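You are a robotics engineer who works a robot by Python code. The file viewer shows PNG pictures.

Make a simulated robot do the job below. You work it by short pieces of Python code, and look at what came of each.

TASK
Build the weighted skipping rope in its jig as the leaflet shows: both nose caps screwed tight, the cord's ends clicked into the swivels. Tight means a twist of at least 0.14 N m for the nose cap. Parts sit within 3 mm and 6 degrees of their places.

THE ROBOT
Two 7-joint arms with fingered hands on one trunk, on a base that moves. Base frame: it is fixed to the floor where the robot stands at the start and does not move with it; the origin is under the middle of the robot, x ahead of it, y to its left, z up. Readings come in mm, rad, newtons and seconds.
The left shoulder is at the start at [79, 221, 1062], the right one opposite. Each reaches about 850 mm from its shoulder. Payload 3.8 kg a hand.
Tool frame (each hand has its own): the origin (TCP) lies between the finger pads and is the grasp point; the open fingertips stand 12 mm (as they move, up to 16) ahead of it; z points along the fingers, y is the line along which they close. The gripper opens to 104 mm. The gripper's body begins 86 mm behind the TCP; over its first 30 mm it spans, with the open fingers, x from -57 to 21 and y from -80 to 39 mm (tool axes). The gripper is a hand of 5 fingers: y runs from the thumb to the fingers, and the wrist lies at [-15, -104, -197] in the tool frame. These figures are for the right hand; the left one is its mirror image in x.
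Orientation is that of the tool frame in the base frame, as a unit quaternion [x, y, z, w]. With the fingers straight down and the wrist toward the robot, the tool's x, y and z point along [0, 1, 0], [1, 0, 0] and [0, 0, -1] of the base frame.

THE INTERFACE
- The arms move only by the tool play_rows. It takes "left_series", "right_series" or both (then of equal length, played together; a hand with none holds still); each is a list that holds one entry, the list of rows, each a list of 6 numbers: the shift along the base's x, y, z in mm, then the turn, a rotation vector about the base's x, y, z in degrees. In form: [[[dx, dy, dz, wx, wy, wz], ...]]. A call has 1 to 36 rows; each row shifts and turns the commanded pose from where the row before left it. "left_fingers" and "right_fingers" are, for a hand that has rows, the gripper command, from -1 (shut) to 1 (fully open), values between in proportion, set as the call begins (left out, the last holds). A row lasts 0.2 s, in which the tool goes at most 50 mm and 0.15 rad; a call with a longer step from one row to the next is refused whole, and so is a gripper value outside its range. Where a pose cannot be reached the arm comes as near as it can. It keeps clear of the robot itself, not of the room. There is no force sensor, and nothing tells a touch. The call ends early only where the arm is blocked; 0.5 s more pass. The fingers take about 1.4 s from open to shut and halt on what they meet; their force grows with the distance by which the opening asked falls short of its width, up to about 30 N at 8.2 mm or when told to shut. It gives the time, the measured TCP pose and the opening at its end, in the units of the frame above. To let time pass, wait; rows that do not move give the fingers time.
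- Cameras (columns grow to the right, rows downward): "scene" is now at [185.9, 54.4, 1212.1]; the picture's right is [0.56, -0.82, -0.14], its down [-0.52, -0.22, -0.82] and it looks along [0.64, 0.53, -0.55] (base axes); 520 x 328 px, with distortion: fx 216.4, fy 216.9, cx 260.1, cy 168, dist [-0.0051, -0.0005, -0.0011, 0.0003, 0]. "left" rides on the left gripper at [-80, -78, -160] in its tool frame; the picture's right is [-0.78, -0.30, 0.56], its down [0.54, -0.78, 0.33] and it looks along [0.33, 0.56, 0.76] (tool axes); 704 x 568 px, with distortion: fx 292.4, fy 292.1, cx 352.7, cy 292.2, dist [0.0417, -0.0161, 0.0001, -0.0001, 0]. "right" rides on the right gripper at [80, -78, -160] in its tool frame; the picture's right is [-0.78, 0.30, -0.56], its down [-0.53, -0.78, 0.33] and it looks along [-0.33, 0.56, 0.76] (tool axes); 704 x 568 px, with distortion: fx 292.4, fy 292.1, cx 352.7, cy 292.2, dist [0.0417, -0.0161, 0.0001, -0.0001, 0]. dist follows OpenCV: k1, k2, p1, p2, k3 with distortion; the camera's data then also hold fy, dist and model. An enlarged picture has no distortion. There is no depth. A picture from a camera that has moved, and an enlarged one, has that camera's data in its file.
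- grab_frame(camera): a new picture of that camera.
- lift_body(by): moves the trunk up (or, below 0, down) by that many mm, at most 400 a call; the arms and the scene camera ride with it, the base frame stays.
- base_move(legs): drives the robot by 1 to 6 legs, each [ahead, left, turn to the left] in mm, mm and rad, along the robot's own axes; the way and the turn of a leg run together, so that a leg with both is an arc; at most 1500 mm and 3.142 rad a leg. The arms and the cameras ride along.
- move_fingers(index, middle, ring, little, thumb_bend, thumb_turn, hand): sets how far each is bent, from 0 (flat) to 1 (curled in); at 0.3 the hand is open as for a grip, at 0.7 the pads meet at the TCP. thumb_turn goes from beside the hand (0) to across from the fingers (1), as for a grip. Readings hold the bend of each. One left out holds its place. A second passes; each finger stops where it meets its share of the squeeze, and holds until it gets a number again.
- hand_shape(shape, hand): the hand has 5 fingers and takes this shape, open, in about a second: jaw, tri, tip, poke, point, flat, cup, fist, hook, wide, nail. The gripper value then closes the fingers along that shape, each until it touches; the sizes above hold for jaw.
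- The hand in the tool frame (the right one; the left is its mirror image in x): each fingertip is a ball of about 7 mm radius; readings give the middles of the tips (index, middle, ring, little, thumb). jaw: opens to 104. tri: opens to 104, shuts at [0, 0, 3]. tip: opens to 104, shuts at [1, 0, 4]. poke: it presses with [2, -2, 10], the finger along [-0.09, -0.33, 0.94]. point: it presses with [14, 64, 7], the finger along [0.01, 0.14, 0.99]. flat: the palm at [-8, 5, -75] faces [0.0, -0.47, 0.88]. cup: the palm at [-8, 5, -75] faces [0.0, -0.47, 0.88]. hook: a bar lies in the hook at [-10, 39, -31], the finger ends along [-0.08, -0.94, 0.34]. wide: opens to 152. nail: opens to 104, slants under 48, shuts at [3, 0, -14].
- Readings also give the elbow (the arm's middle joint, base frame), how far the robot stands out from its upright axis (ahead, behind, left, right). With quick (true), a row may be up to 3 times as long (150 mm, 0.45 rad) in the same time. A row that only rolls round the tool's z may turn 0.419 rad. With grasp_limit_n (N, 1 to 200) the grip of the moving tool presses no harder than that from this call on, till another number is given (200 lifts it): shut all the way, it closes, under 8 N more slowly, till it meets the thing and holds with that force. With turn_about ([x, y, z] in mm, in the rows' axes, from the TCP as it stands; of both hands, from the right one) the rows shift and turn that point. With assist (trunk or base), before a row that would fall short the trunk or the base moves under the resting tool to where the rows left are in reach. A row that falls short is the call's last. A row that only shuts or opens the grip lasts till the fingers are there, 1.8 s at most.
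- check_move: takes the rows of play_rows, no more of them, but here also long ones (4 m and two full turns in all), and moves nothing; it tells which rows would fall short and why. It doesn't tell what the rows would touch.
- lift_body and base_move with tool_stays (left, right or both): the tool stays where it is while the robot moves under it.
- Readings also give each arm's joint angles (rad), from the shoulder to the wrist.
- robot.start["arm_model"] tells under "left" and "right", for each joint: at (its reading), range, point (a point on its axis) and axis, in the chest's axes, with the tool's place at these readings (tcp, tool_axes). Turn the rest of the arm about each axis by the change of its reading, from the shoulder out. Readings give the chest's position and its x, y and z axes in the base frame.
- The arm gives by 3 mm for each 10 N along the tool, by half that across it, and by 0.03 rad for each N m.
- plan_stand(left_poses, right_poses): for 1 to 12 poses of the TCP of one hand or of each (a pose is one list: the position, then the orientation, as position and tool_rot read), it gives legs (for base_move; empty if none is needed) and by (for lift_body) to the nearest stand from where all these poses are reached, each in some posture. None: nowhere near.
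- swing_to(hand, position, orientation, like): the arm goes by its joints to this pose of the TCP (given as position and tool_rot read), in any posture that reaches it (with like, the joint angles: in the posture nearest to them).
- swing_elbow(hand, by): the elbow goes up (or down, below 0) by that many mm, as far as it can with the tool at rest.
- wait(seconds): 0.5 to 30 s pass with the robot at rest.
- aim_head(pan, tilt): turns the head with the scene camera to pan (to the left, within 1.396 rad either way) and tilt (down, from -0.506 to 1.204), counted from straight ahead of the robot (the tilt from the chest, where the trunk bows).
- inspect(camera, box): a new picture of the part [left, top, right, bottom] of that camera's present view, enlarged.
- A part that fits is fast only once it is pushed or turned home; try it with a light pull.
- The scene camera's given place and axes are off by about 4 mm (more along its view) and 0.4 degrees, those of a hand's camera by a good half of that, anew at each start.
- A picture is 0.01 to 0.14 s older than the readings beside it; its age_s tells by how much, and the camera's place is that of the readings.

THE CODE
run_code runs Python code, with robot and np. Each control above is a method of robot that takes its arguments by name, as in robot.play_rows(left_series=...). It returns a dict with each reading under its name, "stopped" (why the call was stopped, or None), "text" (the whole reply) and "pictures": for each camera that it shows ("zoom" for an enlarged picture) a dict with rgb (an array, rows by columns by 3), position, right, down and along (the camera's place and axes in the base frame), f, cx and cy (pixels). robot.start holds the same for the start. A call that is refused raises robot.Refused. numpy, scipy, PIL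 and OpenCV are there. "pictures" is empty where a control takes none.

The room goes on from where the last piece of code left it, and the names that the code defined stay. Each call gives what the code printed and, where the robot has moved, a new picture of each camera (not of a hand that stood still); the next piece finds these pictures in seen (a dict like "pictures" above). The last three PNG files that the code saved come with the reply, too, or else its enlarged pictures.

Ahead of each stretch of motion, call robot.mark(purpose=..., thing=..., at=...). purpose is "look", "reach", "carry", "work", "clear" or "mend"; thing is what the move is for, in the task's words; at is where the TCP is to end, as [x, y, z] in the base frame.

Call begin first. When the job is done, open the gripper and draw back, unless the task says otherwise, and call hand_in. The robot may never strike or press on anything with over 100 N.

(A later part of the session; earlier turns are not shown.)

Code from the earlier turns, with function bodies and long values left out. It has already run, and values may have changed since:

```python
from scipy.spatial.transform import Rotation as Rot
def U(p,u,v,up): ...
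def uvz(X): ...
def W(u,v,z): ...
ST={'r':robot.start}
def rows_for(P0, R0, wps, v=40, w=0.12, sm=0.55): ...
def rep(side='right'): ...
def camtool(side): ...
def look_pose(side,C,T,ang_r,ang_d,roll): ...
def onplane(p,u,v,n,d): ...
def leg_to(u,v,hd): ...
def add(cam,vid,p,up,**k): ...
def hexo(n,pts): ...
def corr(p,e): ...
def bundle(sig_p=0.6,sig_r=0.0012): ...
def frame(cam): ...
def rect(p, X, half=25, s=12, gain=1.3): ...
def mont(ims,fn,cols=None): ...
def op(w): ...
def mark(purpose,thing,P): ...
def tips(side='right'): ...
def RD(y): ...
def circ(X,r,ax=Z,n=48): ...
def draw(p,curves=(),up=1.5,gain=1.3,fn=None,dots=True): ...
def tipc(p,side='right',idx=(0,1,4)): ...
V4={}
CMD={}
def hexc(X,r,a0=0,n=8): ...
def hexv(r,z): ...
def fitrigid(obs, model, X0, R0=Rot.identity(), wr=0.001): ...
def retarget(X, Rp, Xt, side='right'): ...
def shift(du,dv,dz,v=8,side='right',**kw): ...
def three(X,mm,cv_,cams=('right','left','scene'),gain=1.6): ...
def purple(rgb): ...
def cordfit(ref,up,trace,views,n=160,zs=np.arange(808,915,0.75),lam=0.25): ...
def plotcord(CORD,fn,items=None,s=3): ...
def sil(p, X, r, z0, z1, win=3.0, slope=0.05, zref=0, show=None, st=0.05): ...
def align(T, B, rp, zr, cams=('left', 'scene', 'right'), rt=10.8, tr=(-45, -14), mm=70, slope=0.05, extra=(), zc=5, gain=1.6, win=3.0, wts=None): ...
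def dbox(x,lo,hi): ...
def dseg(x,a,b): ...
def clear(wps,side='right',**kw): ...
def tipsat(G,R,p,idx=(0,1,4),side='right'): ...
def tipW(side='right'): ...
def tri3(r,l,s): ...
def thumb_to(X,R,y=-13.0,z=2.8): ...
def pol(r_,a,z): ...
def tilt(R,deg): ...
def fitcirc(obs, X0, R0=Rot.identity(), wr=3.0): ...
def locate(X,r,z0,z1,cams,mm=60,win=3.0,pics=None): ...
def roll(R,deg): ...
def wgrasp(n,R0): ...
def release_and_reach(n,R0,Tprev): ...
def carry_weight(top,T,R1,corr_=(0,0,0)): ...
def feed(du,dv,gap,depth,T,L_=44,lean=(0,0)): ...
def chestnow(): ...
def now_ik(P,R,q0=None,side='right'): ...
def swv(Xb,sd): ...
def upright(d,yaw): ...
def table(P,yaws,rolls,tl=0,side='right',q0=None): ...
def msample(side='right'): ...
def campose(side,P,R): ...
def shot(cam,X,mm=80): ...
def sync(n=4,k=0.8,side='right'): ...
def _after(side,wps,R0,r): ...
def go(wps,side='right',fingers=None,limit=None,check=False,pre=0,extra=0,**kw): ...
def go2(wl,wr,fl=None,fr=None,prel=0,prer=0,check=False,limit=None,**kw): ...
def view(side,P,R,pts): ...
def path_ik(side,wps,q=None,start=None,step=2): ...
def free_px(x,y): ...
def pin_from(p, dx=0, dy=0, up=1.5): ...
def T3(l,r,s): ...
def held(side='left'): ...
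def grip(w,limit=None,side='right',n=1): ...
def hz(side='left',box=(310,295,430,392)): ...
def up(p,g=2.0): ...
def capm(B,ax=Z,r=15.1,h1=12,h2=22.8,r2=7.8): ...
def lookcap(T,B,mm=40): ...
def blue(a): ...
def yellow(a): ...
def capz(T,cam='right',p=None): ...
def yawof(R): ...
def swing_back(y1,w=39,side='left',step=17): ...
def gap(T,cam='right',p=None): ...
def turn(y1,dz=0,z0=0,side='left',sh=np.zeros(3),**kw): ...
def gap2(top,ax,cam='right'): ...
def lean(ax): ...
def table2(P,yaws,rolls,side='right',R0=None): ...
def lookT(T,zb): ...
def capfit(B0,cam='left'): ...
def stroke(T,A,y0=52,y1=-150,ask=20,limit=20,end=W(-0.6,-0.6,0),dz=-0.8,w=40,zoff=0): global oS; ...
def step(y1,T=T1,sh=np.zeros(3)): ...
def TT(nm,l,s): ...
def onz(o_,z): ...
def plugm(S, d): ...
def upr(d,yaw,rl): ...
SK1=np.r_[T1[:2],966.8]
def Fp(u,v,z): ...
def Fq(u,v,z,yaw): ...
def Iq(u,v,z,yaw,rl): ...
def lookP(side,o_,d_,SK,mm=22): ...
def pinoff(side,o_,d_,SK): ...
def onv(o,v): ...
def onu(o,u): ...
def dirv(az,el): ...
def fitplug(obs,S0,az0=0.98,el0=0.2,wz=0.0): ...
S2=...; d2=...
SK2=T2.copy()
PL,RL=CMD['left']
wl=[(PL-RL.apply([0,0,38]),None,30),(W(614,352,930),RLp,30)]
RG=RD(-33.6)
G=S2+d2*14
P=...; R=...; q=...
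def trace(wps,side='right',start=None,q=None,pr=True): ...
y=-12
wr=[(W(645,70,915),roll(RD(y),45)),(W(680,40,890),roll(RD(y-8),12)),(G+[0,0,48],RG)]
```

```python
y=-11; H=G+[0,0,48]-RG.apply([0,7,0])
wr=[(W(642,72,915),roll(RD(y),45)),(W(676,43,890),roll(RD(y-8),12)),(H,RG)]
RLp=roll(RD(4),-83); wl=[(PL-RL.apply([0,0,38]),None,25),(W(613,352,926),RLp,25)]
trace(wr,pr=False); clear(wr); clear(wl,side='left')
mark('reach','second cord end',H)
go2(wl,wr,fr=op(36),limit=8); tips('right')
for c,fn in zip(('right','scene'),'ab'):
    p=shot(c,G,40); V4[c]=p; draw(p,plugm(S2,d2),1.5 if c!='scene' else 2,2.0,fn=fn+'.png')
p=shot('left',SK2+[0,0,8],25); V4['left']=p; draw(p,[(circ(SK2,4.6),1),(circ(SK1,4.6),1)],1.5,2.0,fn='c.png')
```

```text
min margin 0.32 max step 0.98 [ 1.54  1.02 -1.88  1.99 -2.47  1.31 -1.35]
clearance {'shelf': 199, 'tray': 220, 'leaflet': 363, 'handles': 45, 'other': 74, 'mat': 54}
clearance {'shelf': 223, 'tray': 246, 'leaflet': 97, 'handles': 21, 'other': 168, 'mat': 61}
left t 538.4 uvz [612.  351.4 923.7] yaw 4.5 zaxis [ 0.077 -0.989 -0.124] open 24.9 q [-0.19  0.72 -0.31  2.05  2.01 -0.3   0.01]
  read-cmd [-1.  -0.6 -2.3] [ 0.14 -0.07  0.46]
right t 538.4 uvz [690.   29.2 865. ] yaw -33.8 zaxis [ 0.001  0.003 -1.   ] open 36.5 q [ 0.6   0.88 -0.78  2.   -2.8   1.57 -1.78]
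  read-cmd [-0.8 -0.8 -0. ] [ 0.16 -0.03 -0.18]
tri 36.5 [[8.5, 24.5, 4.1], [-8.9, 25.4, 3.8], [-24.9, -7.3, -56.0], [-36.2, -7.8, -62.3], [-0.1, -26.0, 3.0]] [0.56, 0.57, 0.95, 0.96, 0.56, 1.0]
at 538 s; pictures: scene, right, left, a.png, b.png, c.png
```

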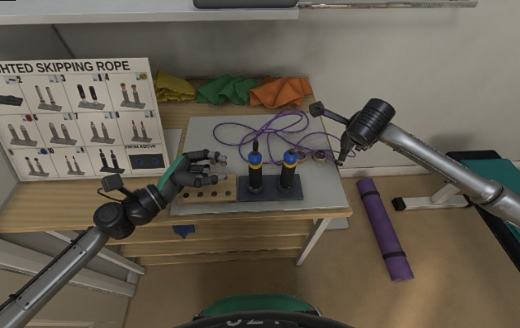

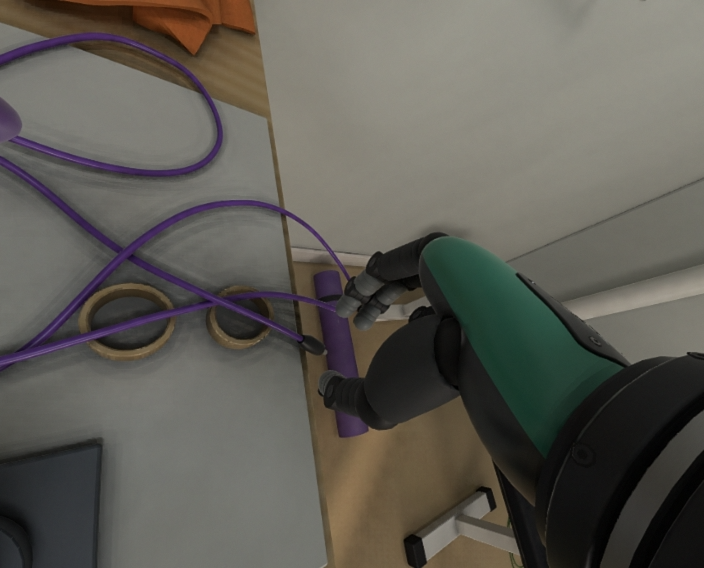

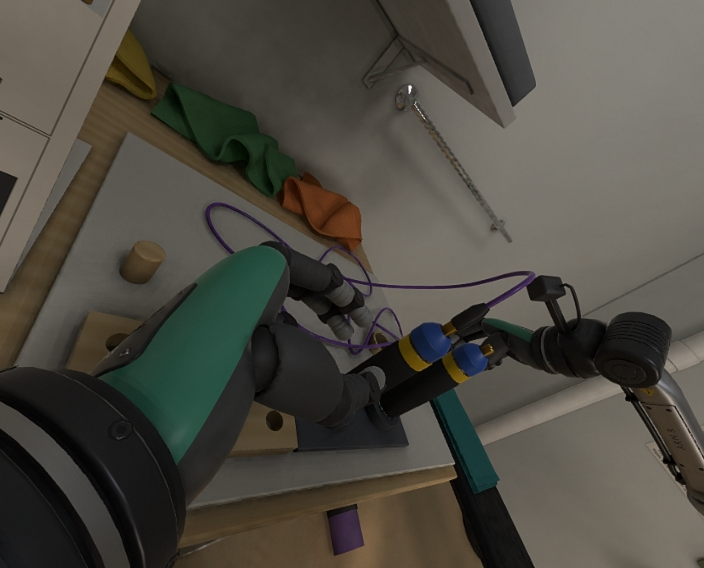

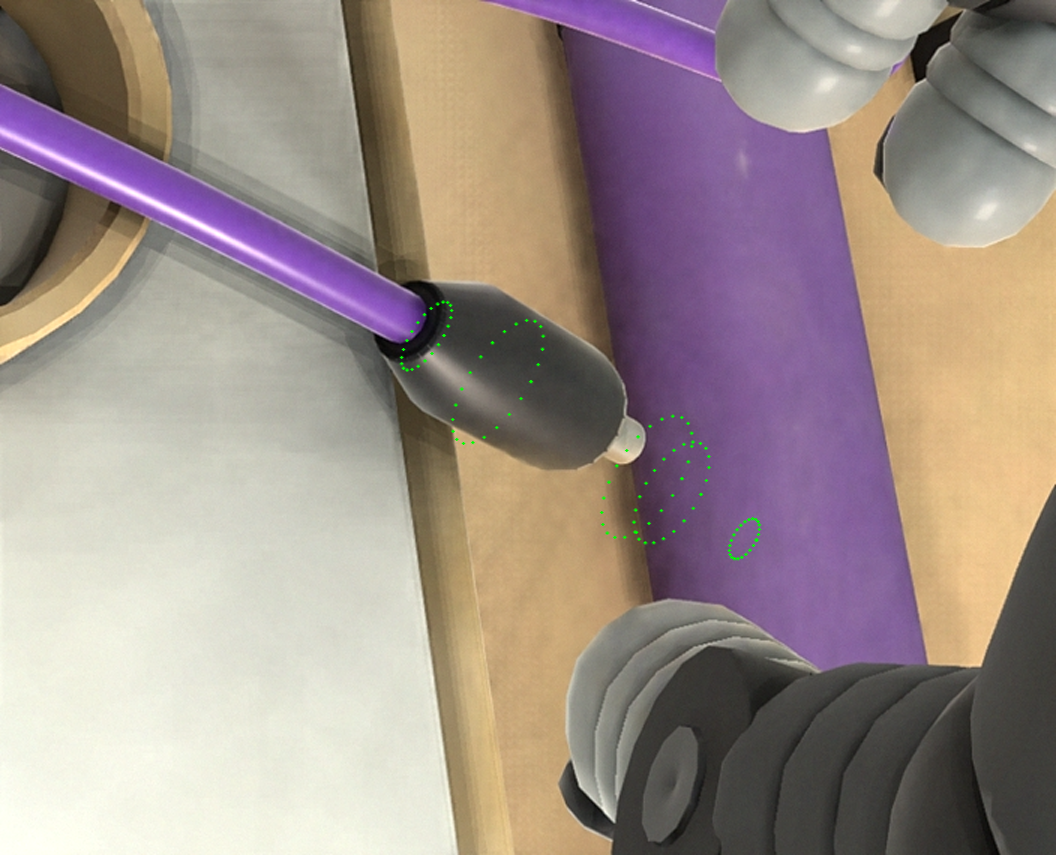

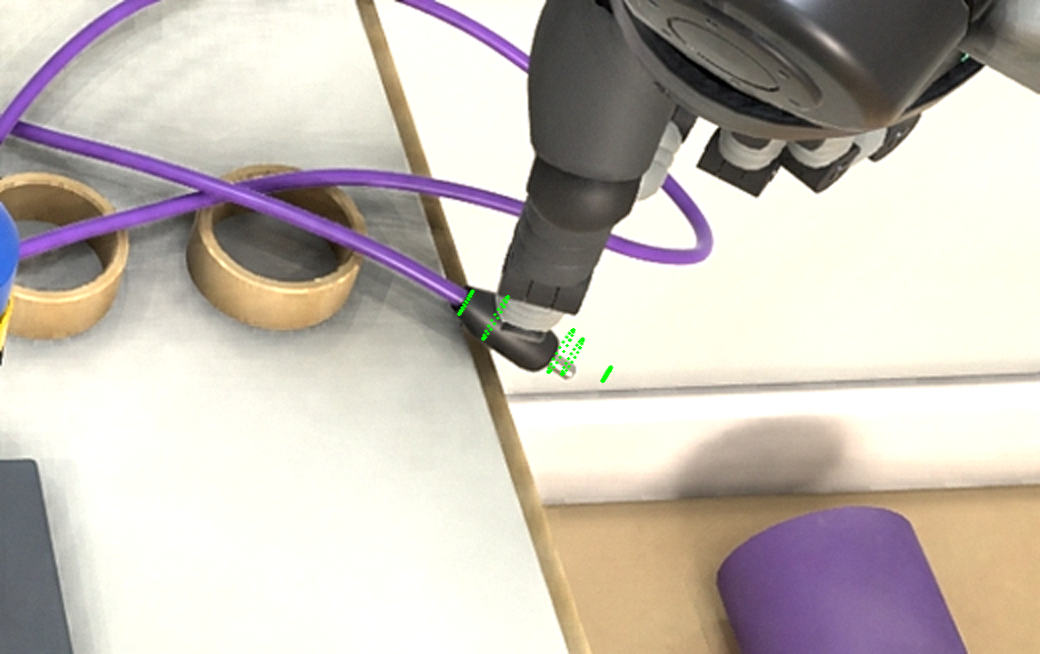

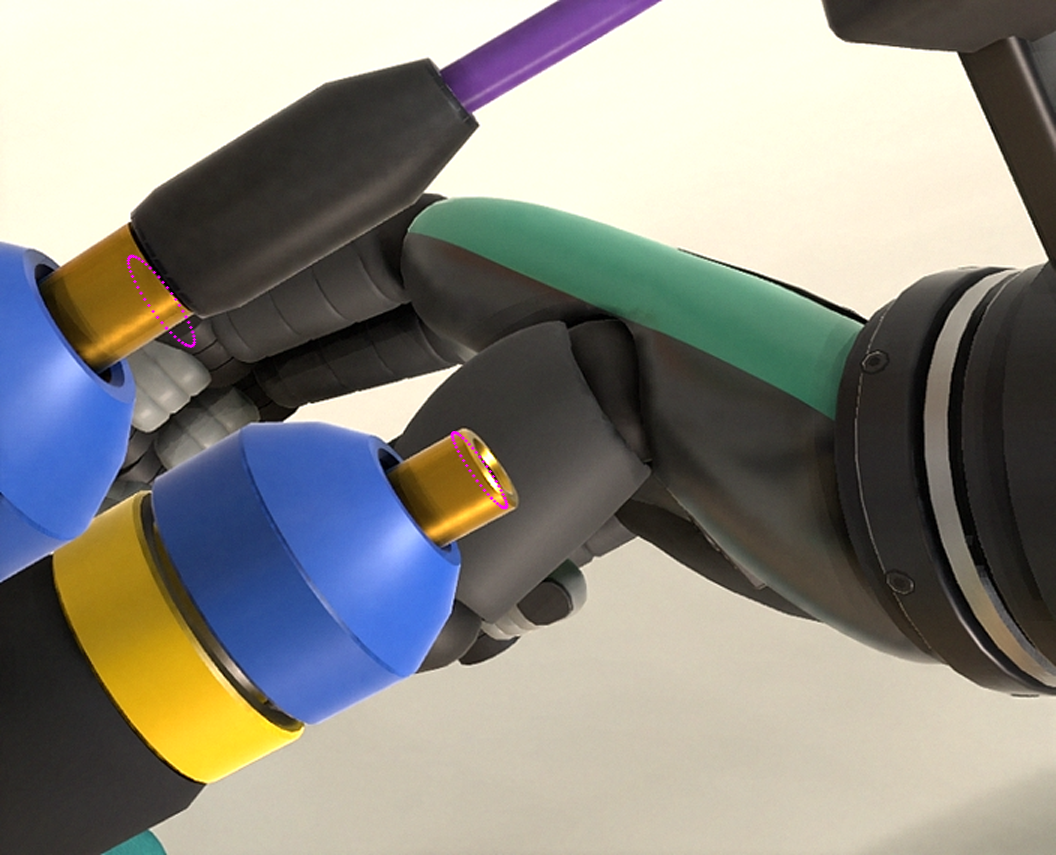

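```python
obs=[(U(V4['scene'],461,302,2),28.2),(U(V4['right'],411,320,1.5),28.2),(U(V4['right'],628,442,1.5),-8.6),(U(V4['scene'],568,371,2),-8.6)]
print(T3(None,(411,320),(461,302)),T3(None,(628,442),(568,371)))
S2,d2=fitplug(obs,S2,el0=0.4)
print(uvz(S2+d2*14),uvz(S2+d2*28))
for c,fn in zip(('right','scene'),'ab'):
    draw(V4[c],plugm(S2,d2),1.5 if c!='scene' else 2,2.0,fn=fn+'.png')
# bench edge + mat edge
for nm,q,z in (('mat edge',(345,0),809),('mat edge',(440,850),809),('bench edge',(392,0),803),('bench edge',(510,850),803)):
    print(nm,uvz(onz(U(V4['right'],*q,1.5),z)))
print('loop near strand',T3(None,(600,20),(470,195)),uvz(T3(None,(600,20),(470,195))[0]),uvz(T3(None,(600,20),(500,203))[0]),T3(None,(600,20),(500,203))[1],T3(None,(600,20),(440,187))[1])
```

```text
(array([679.6, 195.9, 816.4]), [0.1, 0.1]) (array([675.6, 165.2, 800.2]), [0.2, 0.2])
S [698.2  15.4 803.4] az 71.8 el 29.9 res 0.32
[702.   26.9 810.4] [705.7  38.4 817.4]
mat edge [737.4  36.6 809. ]
mat edge [662.9  38.4 809. ]
bench edge [739.3  28.9 803. ]
bench edge [661.5  29.  803. ]
loop near strand (array([698.9, 195.3, 838.5]), [4.4, 4.4]) [724.9  33.1 838.5] [728.8  24.  828.4] [1.8, 1.8] [6.9, 6.9]
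at 538 s; pictures: a.png, b.png
```

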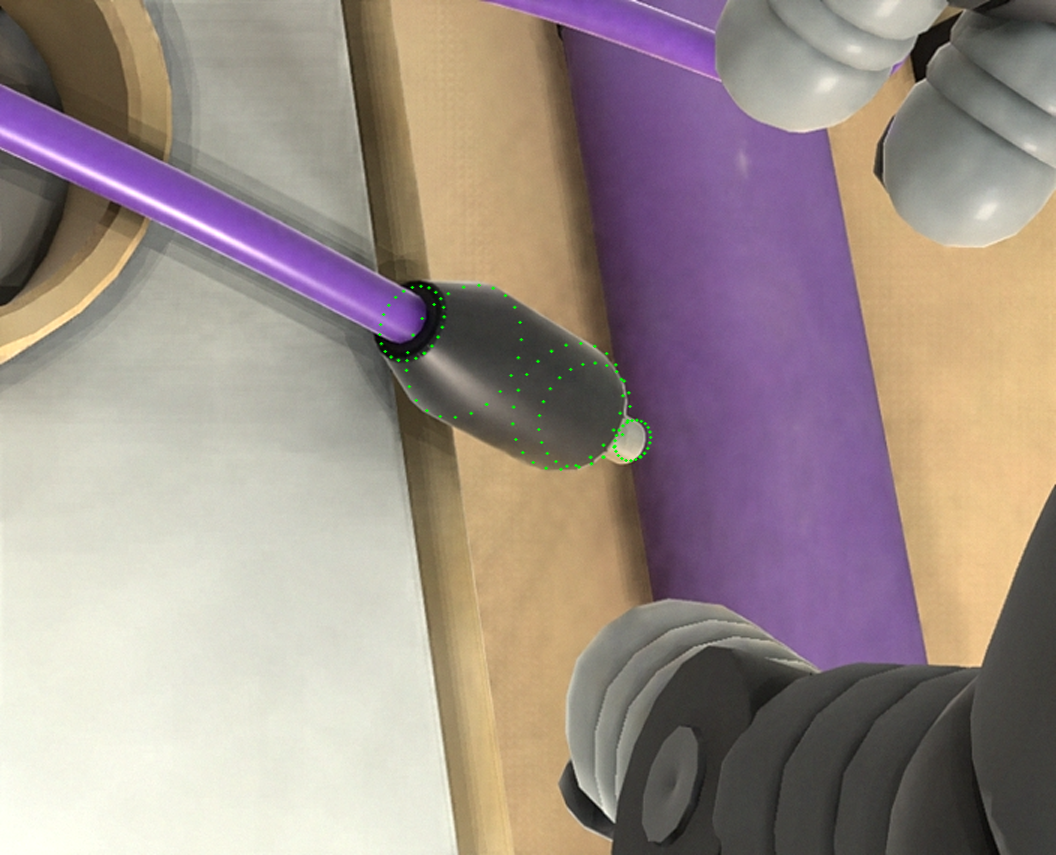

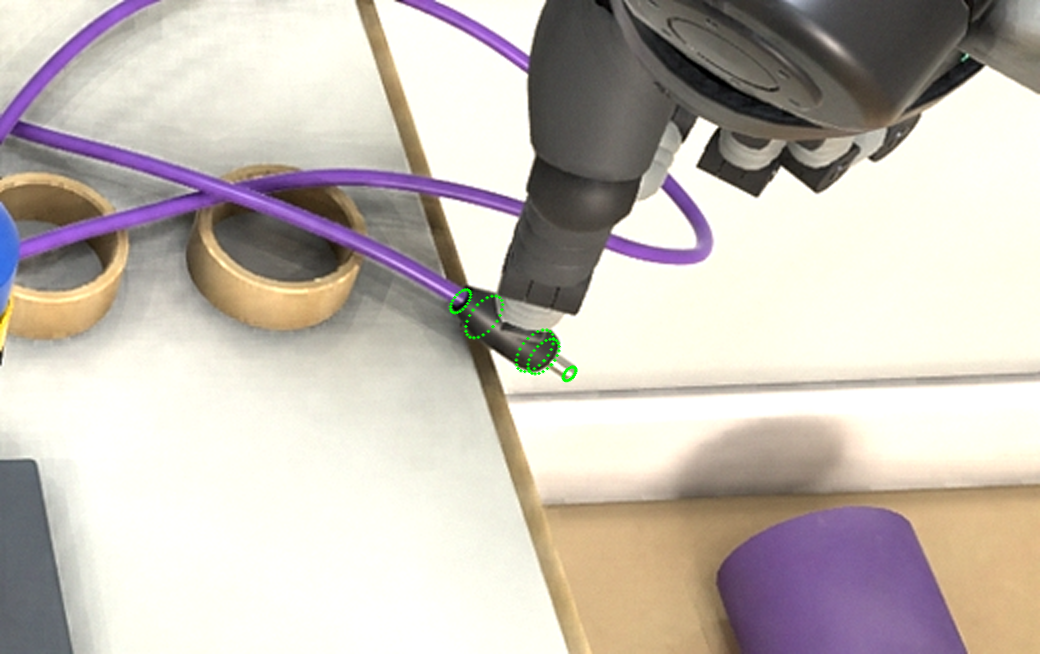

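```python
best=min(((T3(None,(600,20),(x,195+(x-470)*0.3))[1][0],x) for x in range(470,522,2))); print(best,uvz(T3(None,(600,20),(best[1],195+(best[1]-470)*0.3))[0]))
def edge_d(x):
    def db(v0,z0): 
        dv=max(v0-x[1],0); dz=max(x[2]-z0,0); return np.hypot(dv,dz)
    return min(db(29.3,804.5),db(37.5,809))-7
def gpose(s,zt,ph,dy=0,dr=0):
    R=tilt(roll(RD(-18.2+dy),29.9+dr),ph); P=S2+d2*s-R.apply([0,-0.4,zt]); return P,R
for s,zt,ph in ((14,3,-8),(15,3,-8),(15,3,-11),(14,3,-12),(15,2.5,-12),(16,3,-12),(13,3,-10)):
    P,R=gpose(s,zt,ph); o=[]
    for h in (17.5,13):
        T=[uvz(P+R.apply(t)) for t in ((8.6,h,4.3),(-8.9,h,3.6),(-0.2,-h-0.6,3))]; o.append([round(edge_d(t),1) for t in T])
    print(s,zt,ph,uvz(P),np.array(o).tolist(),[t.tolist() for t in T])
PG,RG=gpose(15,3,-11)
wr=[(PG-RG.apply([0,6,26]),RG,20)]
trace(wr+[(PG,None,10)]); go(wr+[(PG,None,10)],check=True); clear(wr+[(PG,None,10)])
```

```text
(0.1, 520) [731.6  17.4 820.8]
14 3 -8 [702.3  25.3 812.9] [[-0.1, 6.8, 0.2], [-0.2, 5.7, 0.4]] [[717.2, 31.4, 811.9], [712.5, 16.6, 803.8], [689.2, 30.0, 811.9]]
15 3 -8 [702.5  26.1 813.4] [[0.0, 5.9, -0.2], [-0.7, 4.8, 0.5]] [[717.5, 32.2, 812.4], [712.7, 17.5, 804.3], [689.5, 30.8, 812.4]]
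15 3 -11 [702.7  26.1 813.4] [[-0.7, 5.4, 0.7], [-1.4, 4.5, 1.1]] [[717.4, 32.6, 811.8], [712.7, 17.8, 803.7], [689.5, 30.4, 813.0]]
14 3 -12 [702.5  25.2 812.9] [[-1.2, 6.1, 1.4], [-1.0, 5.2, 1.2]] [[717.1, 31.9, 811.2], [712.4, 17.1, 803.0], [689.2, 29.5, 812.7]]
15 2.5 -12 [702.7  26.3 812.9] [[-1.4, 5.0, 0.6], [-2.0, 4.1, 0.8]] [[717.4, 33.0, 811.2], [712.6, 18.2, 803.1], [689.5, 30.6, 812.7]]
16 3 -12 [703.   26.9 813.9] [[-1.6, 4.5, 0.7], [-2.0, 3.5, 0.9]] [[717.6, 33.6, 812.2], [712.9, 18.8, 804.0], [689.7, 31.1, 813.7]]
13 3 -10 [702.1  24.4 812.4] [[-1.1, 7.3, 1.0], [-0.5, 6.2, 0.3]] [[716.9, 30.8, 811.0], [712.2, 16.1, 802.9], [688.9, 28.9, 811.8]]
[691.1  29.2 863.6] [ 1.41  1.06 -1.72  1.99 -2.5   1.31 -1.41] 0.37
[692.2  26.8 859.2] [ 1.41  1.12 -1.74  1.99 -2.47  1.16 -1.45] 0.39
[693.4  23.8 854. ] [ 1.3   1.19 -1.63  1.98 -2.43  1.01 -1.54] 0.43
[694.7  20.8 848.8] [ 1.18  1.24 -1.52  1.94 -2.36  0.85 -1.66] 0.51
[696.   17.8 843.6] [ 1.08  1.27 -1.43  1.88 -2.22  0.7  -1.81] 0.63
[697.3  15.5 838.1] [ 1.03  1.28 -1.39  1.82 -2.03  0.57 -2.01] 0.7
[698.9  16.9 830.9] [ 0.99  1.27 -1.37  1.77 -1.93  0.51 -2.12] 0.74
[700.7  21.1 822.7] [ 0.97  1.25 -1.37  1.75 -1.95  0.5  -2.11] 0.76
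[702.2  24.8 815.7] [ 0.96  1.23 -1.36  1.74 -1.97  0.5  -2.1 ] 0.78
[702.7  26.1 813.4] [ 0.96  1.22 -1.36  1.73 -1.98  0.5  -2.09] 0.78
min margin 0.37 max step 0.94 [ 0.96  1.22 -1.36  1.73 -1.98  0.5  -2.09]
10 rows: every row is in reach
clearance {'shelf': 200, 'tray': 221, 'leaflet': 366, 'handles': 47, 'other': 185, 'mat': -1}
at 538 s; pictures: scene
```

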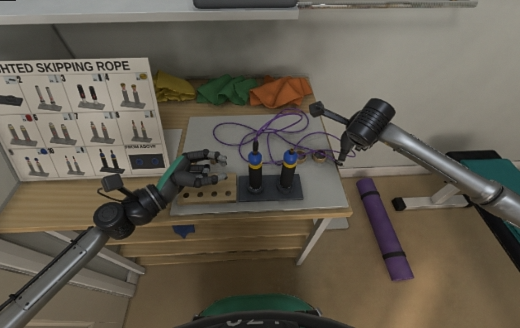

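```python
PG,RG=gpose(14.5,3,-7.5)
wr=[(PG-RG.apply([0,6,28]),RG,20),(PG-RG.apply([0,1,10]),None,10)]
mark('reach','second cord end',PG)
go(wr,fingers=op(21),limit=8); tips('right')
for c,fn in zip(('right','scene'),'ab'):
    p=shot(c,S2+d2*12,25); V4[c]=p; draw(p,plugm(S2,d2),1.5 if c!='scene' else 2,2.0,fn=fn+'.png')
```

```text
right t 540.6 uvz [701.2  22.1 820.5] yaw -14.9 zaxis [ 0.031  0.507 -0.862] open 22.0 q [ 0.36  1.11 -0.63  1.8  -2.16  0.67 -2.16]
  read-cmd [ 0.1  1.3 -1.4] [-0.26  0.15 -0.45]
tri 22.0 [[7.8, 17.9, 4.2], [-9.4, 18.0, 3.6], [-24.5, -7.0, -55.3], [-36.8, -9.0, -61.3], [0.5, -19.3, 2.7]] [0.62, 0.62, 0.95, 0.96, 0.62, 1.0]
at 541 s; pictures: scene, right, a.png, b.png
```

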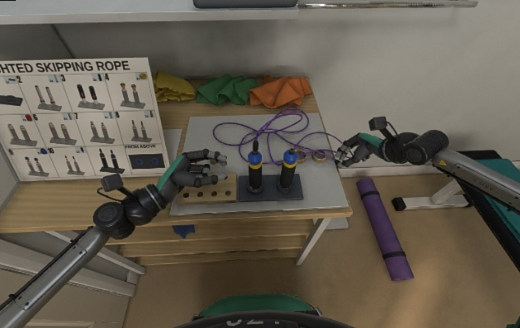

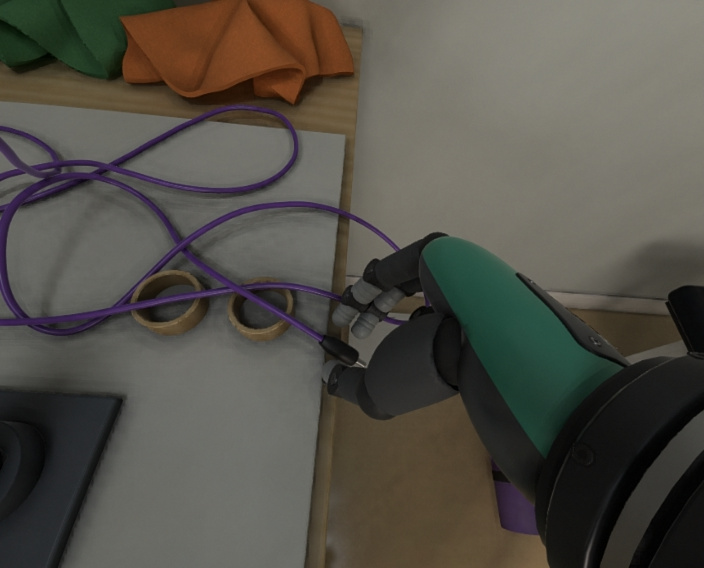

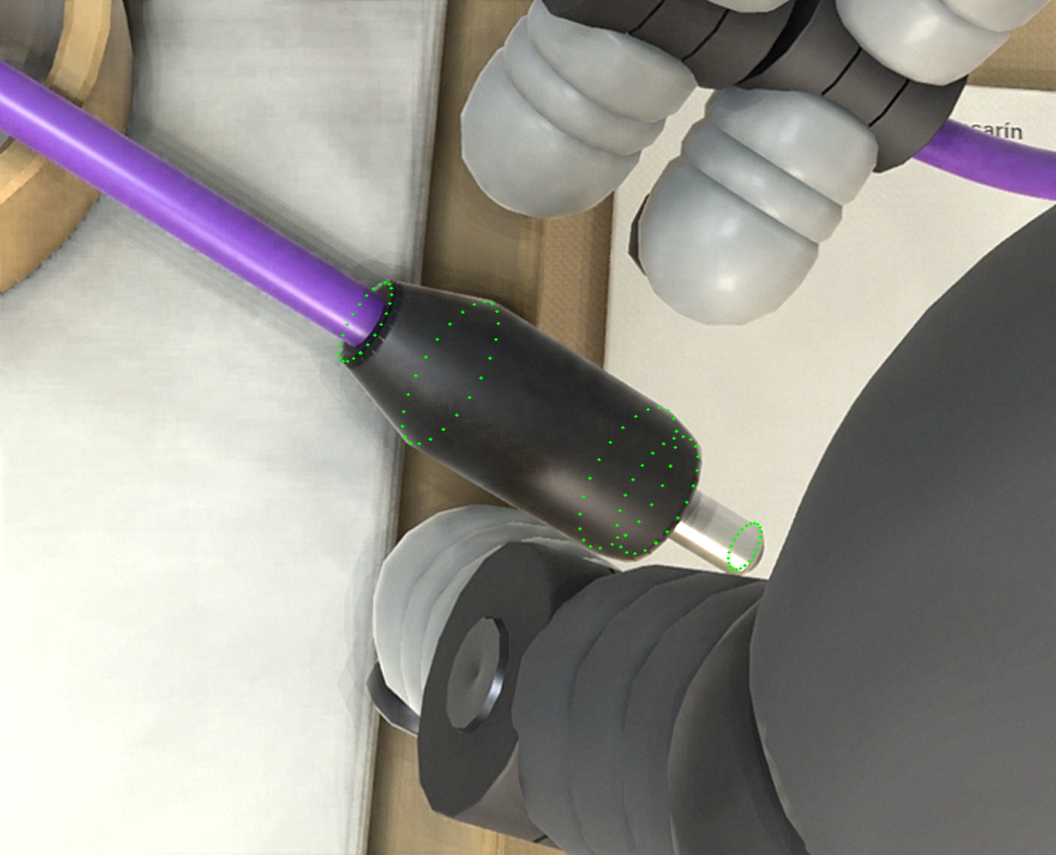

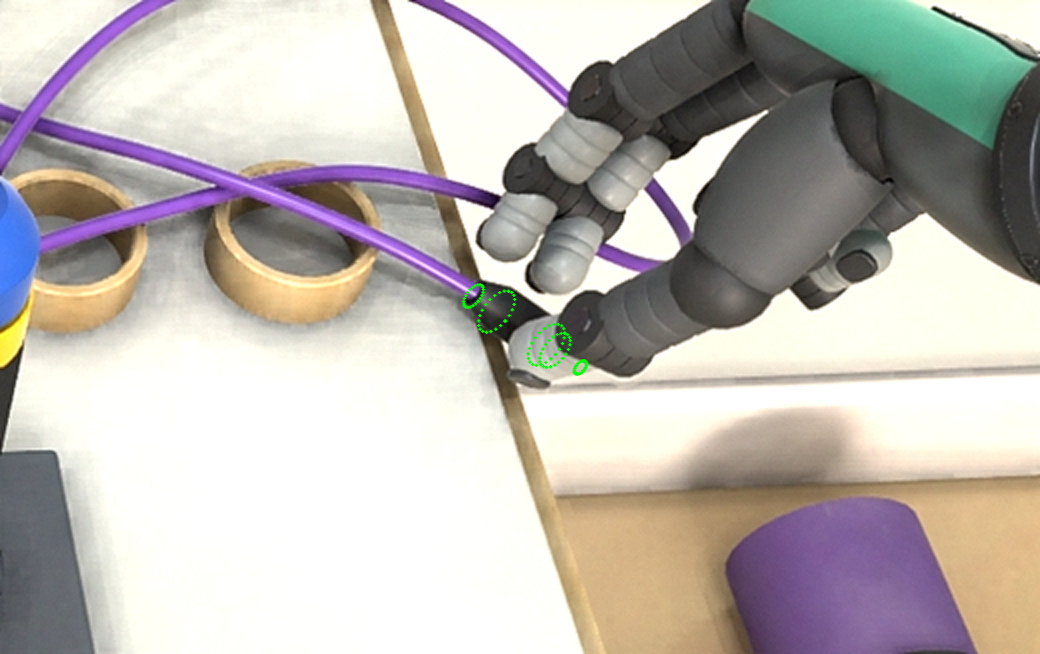

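```python
Pg=PG+RG.apply([0,0,0.4])
go([(Pg,None,6)]); tips('right')
for c,fn in zip(('right','scene'),'ab'):
    p=shot(c,S2+d2*12,25); V4[c]=p; draw(p,plugm(S2,d2)+[(circ(t,7,(t-p['position'])/np.linalg.norm(t-p['position']),30),1) for t in tipW('right')[[0,1,4]]],1.5 if c!='scene' else 2,2.0,fn=fn+'.png')
print(RG.inv().apply(S2-Pg),RG.inv().apply(d2))
```

```text
right t 541.7 uvz [703.   24.2 817.3] yaw -14.7 zaxis [ 0.031  0.509 -0.86 ] open 22.5 q [ 0.37  1.09 -0.64  1.78 -2.17  0.67 -2.16]
  read-cmd [ 0.6 -1.7  4.5] [-0.07  0.08 -0.23]
tri 22.5 [[7.8, 17.9, 4.2], [-9.4, 18.0, 3.6], [-24.5, -7.0, -55.3], [-36.8, -9.0, -61.3], [0.5, -19.3, 2.7]] [0.62, 0.62, 0.95, 0.96, 0.62, 1.0]
[-14.49999785  -0.39854691   2.60776113] [ 9.99999852e-01 -1.00212846e-04 -5.35250681e-04]
at 542 s; pictures: scene, right, a.png, b.png
```

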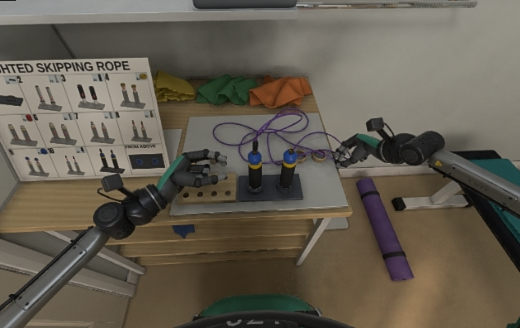

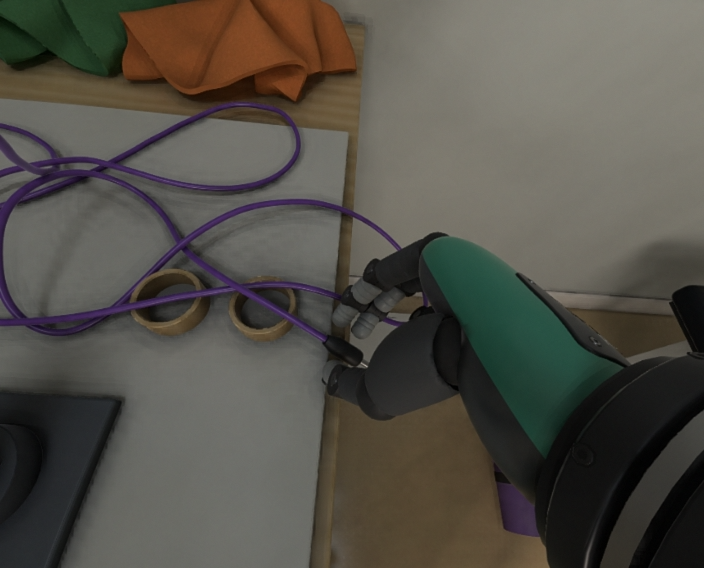

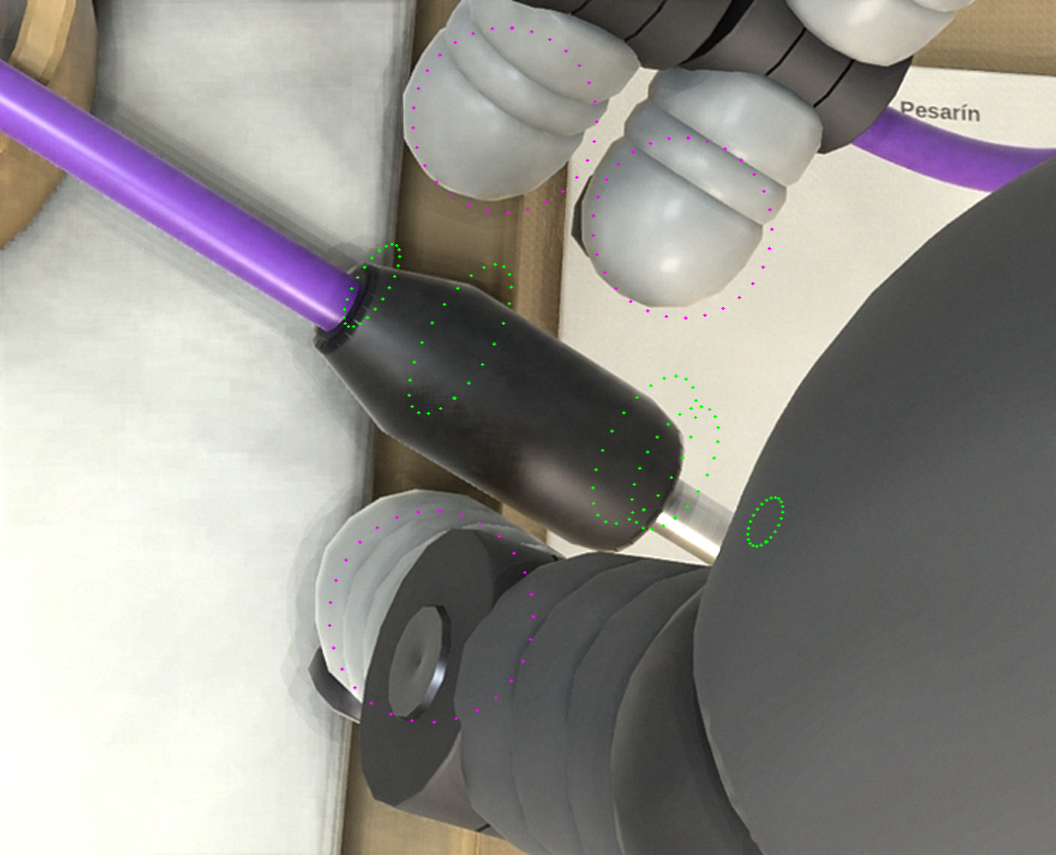

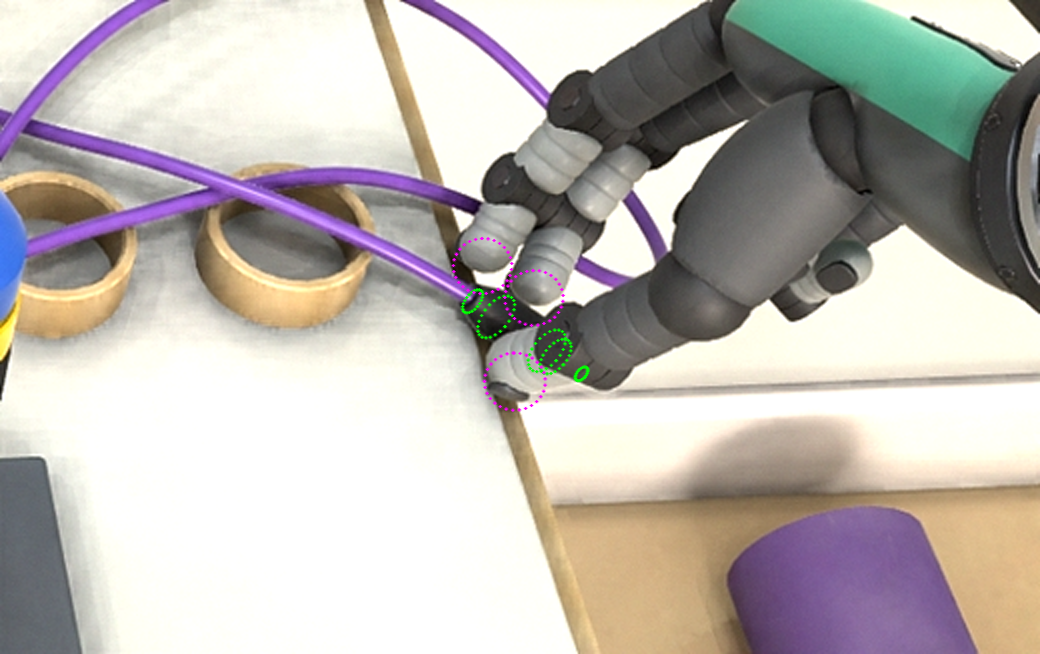

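```python
P1=Pg-RG.apply([0,0,3.6])
dh=d2.copy(); dh[2]=0; dh/=np.linalg.norm(dh); P2=P1-dh*11.5+[0,0,-1.0]
mark('reach','second cord end',P1)
go([(P1,None,10)],fingers=op(5),limit=5,extra=3); tips('right')
p=shot('right',S2+d2*12,25); draw(p,plugm(S2,d2),1.5,2.0,fn='a.png')
```

```text
right t 543.1 uvz [702.5  24.3 817.3] yaw -14.8 zaxis [ 0.031  0.507 -0.862] open 7.3 q [ 0.36  1.1  -0.64  1.79 -2.18  0.67 -2.16]
  read-cmd [0.2 0.2 1.4] [-0.25  0.11 -0.29]
tri 7.3 [[7.5, 10.2, 3.4], [-9.2, 10.7, 3.6], [-24.6, -7.6, -61.1], [-36.6, -7.7, -67.5], [0.4, -10.9, 3.2]] [0.67, 0.67, 0.99, 1.0, 0.67, 1.0]
at 543 s; pictures: scene, right, a.png
```

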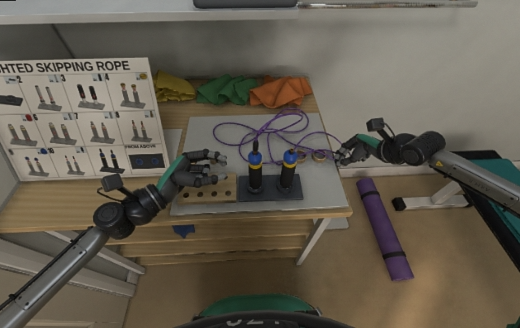

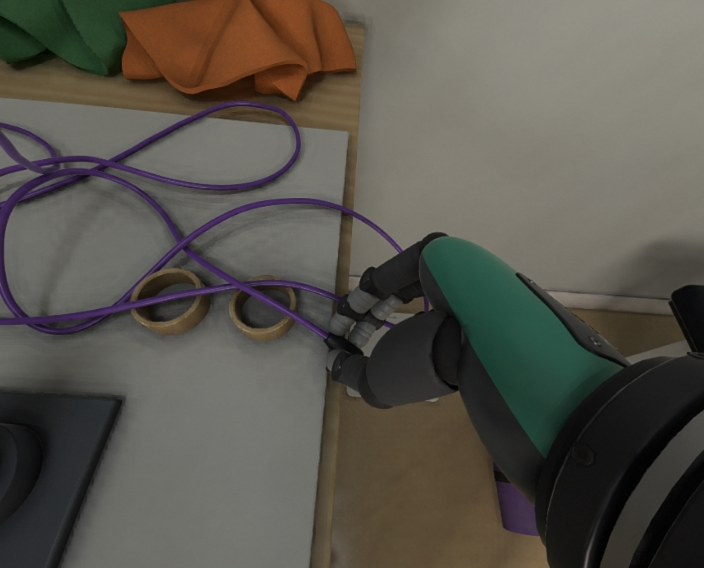

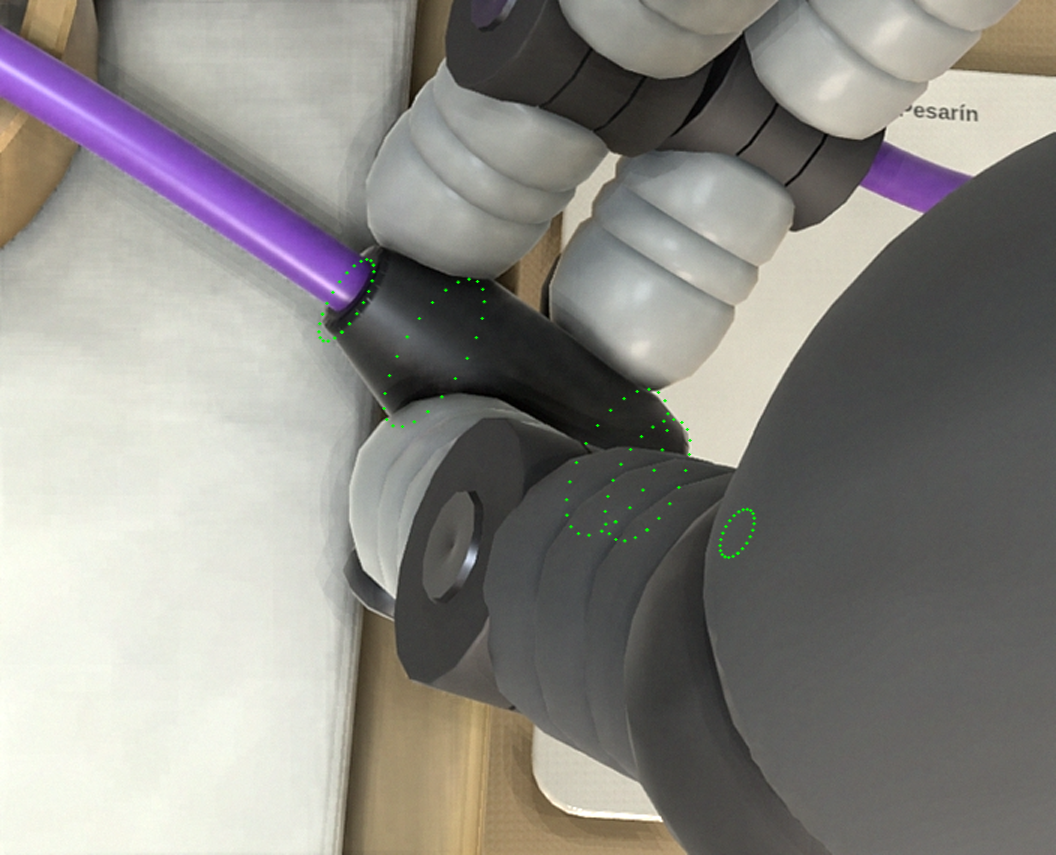

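```python
mark('carry','second cord end, out over the edge for a deep grip',P2)
go([(P1-dh*6+[0,0,0.5],None,8),(P2,None,8)])
grip(21,8)
S2n=S2-dh*11.5
for c,fn in zip(('right','scene'),'ab'):
    p=shot(c,S2n+d2*12,25); V4[c]=p; draw(p,plugm(S2n,d2),1.5 if c!='scene' else 2,2.0,fn=fn+'.png')
```

```text
right t 544.2 uvz [699.4  14.3 814.1] yaw -14.7 zaxis [ 0.028  0.507 -0.861] open 7.2 q [ 0.35  1.12 -0.64  1.78 -2.14  0.65 -2.18]
  read-cmd [ 0.8  1.2 -0.8] [-0.24  0.26 -0.25]
right t 545.5 uvz [699.3  14.2 814. ] yaw -14.7 zaxis [ 0.028  0.507 -0.861] open 22.7 q [ 0.35  1.12 -0.64  1.78 -2.14  0.65 -2.18]
tri 22.7 [[9.6, 17.4, 4.4], [-8.8, 17.9, 4.0], [-24.4, -7.2, -55.8], [-35.8, -8.2, -62.3], [-0.2, -19.5, 2.9]] [0.62, 0.62, 0.95, 0.96, 0.61, 1.0]
at 545 s; pictures: scene, right, a.png, b.png
```

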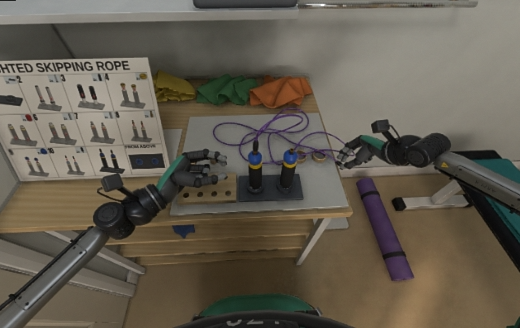

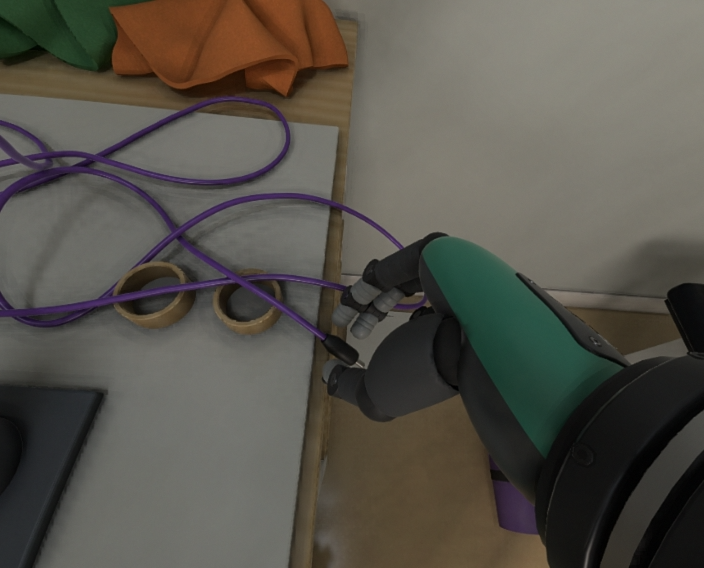

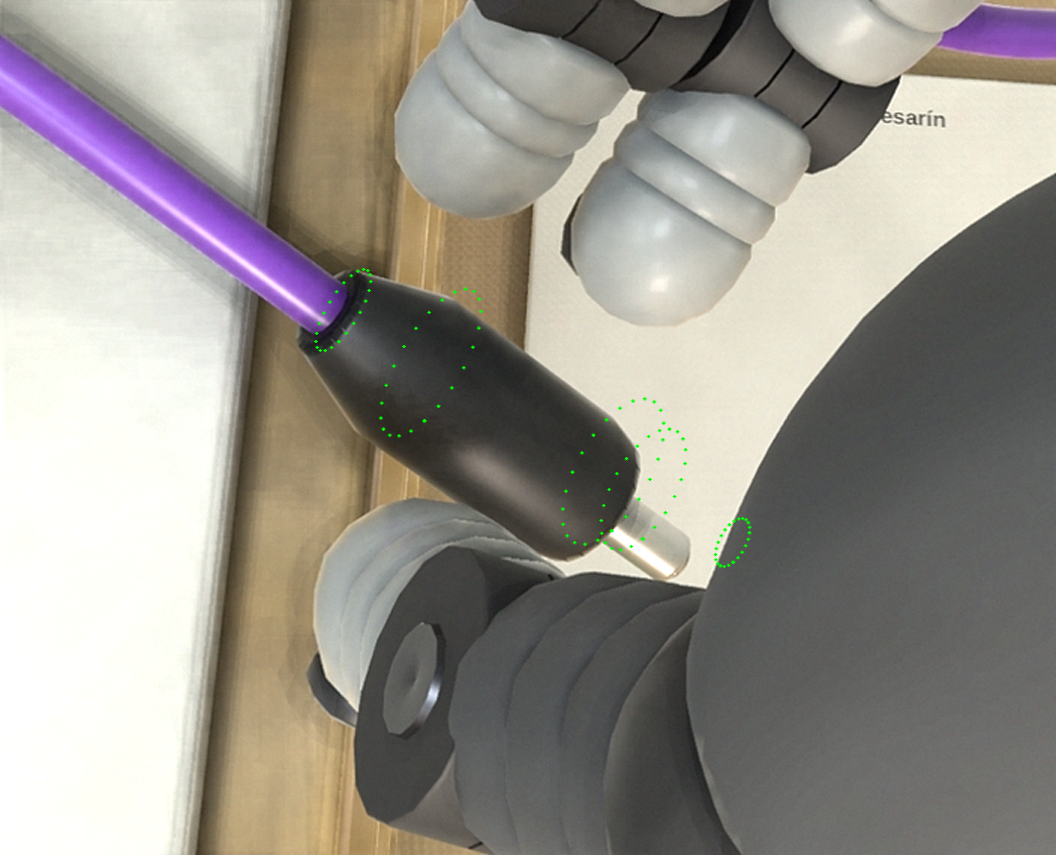

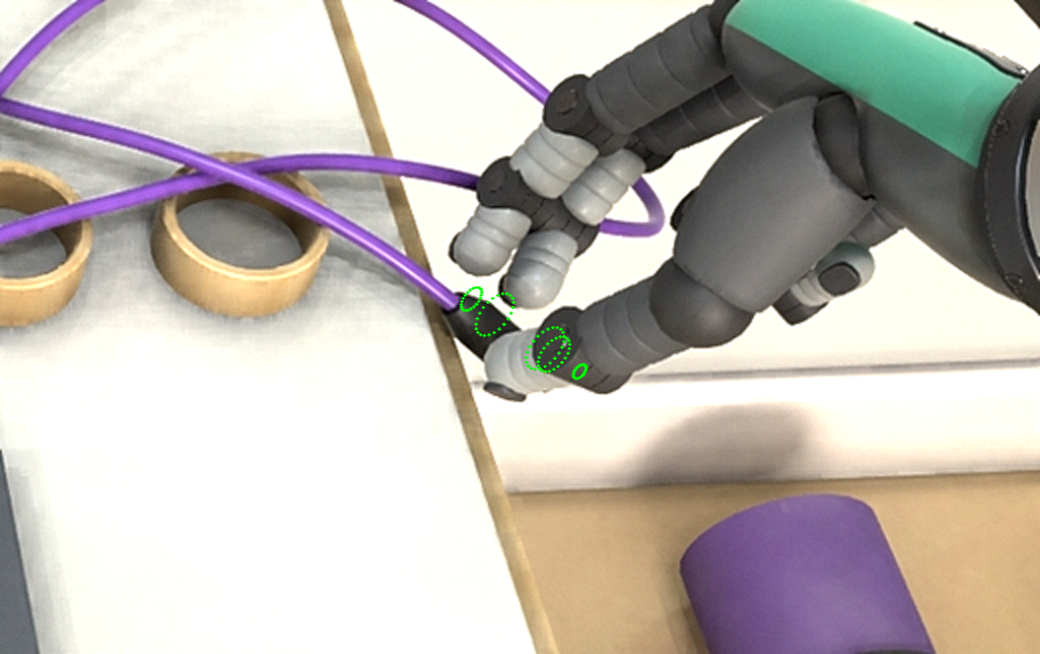

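```python
obs=[(U(V4['scene'],454,304,2),28.2),(U(V4['right'],331,312,1.5),28.2),(U(V4['right'],670,558,1.5),-8.6),(U(V4['right'],407,366,1.5),20.3),(U(V4['scene'],498,342,2),12)]
S3,d3=fitplug(obs,S2n,az0=1.25,el0=0.7)
print(uvz(S3+d3*14),uvz(S3+d3*28))
for c,fn in zip(('right','scene'),'ab'):
    draw(V4[c],plugm(S3,d3),1.5 if c!='scene' else 2,2.0,fn=fn+'.png')
P,R=CMD['right']; print(R.inv().apply(S3-P).round(1),R.inv().apply(d3).round(3))
for z in (808,809):
  for nm,q in (('mat edge',(275,0)),('mat edge',(185,850)),('bench edge',(408,0)),('bench edge',(348,850))):
    print(nm,uvz(onz(U(V4['right'],*q,1.5),z)))
```

```text
S [695.3   7.7 795.9] az 67.1 el 34.3 res 0.5
[699.8  18.4 803.8] [704.3  29.  811.7]
[-14.9   0.2  13.5] [ 0.995  0.056 -0.086]
mat edge [730.8  36.1 808. ]
mat edge [665.9  35.1 808. ]
bench edge [731.7  25.5 808. ]
bench edge [666.6  24.  808. ]
mat edge [730.3  36.  809. ]
mat edge [665.8  35.1 809. ]
bench edge [731.2  25.5 809. ]
bench edge [666.5  24.  809. ]
at 545 s; pictures: a.png, b.png
```

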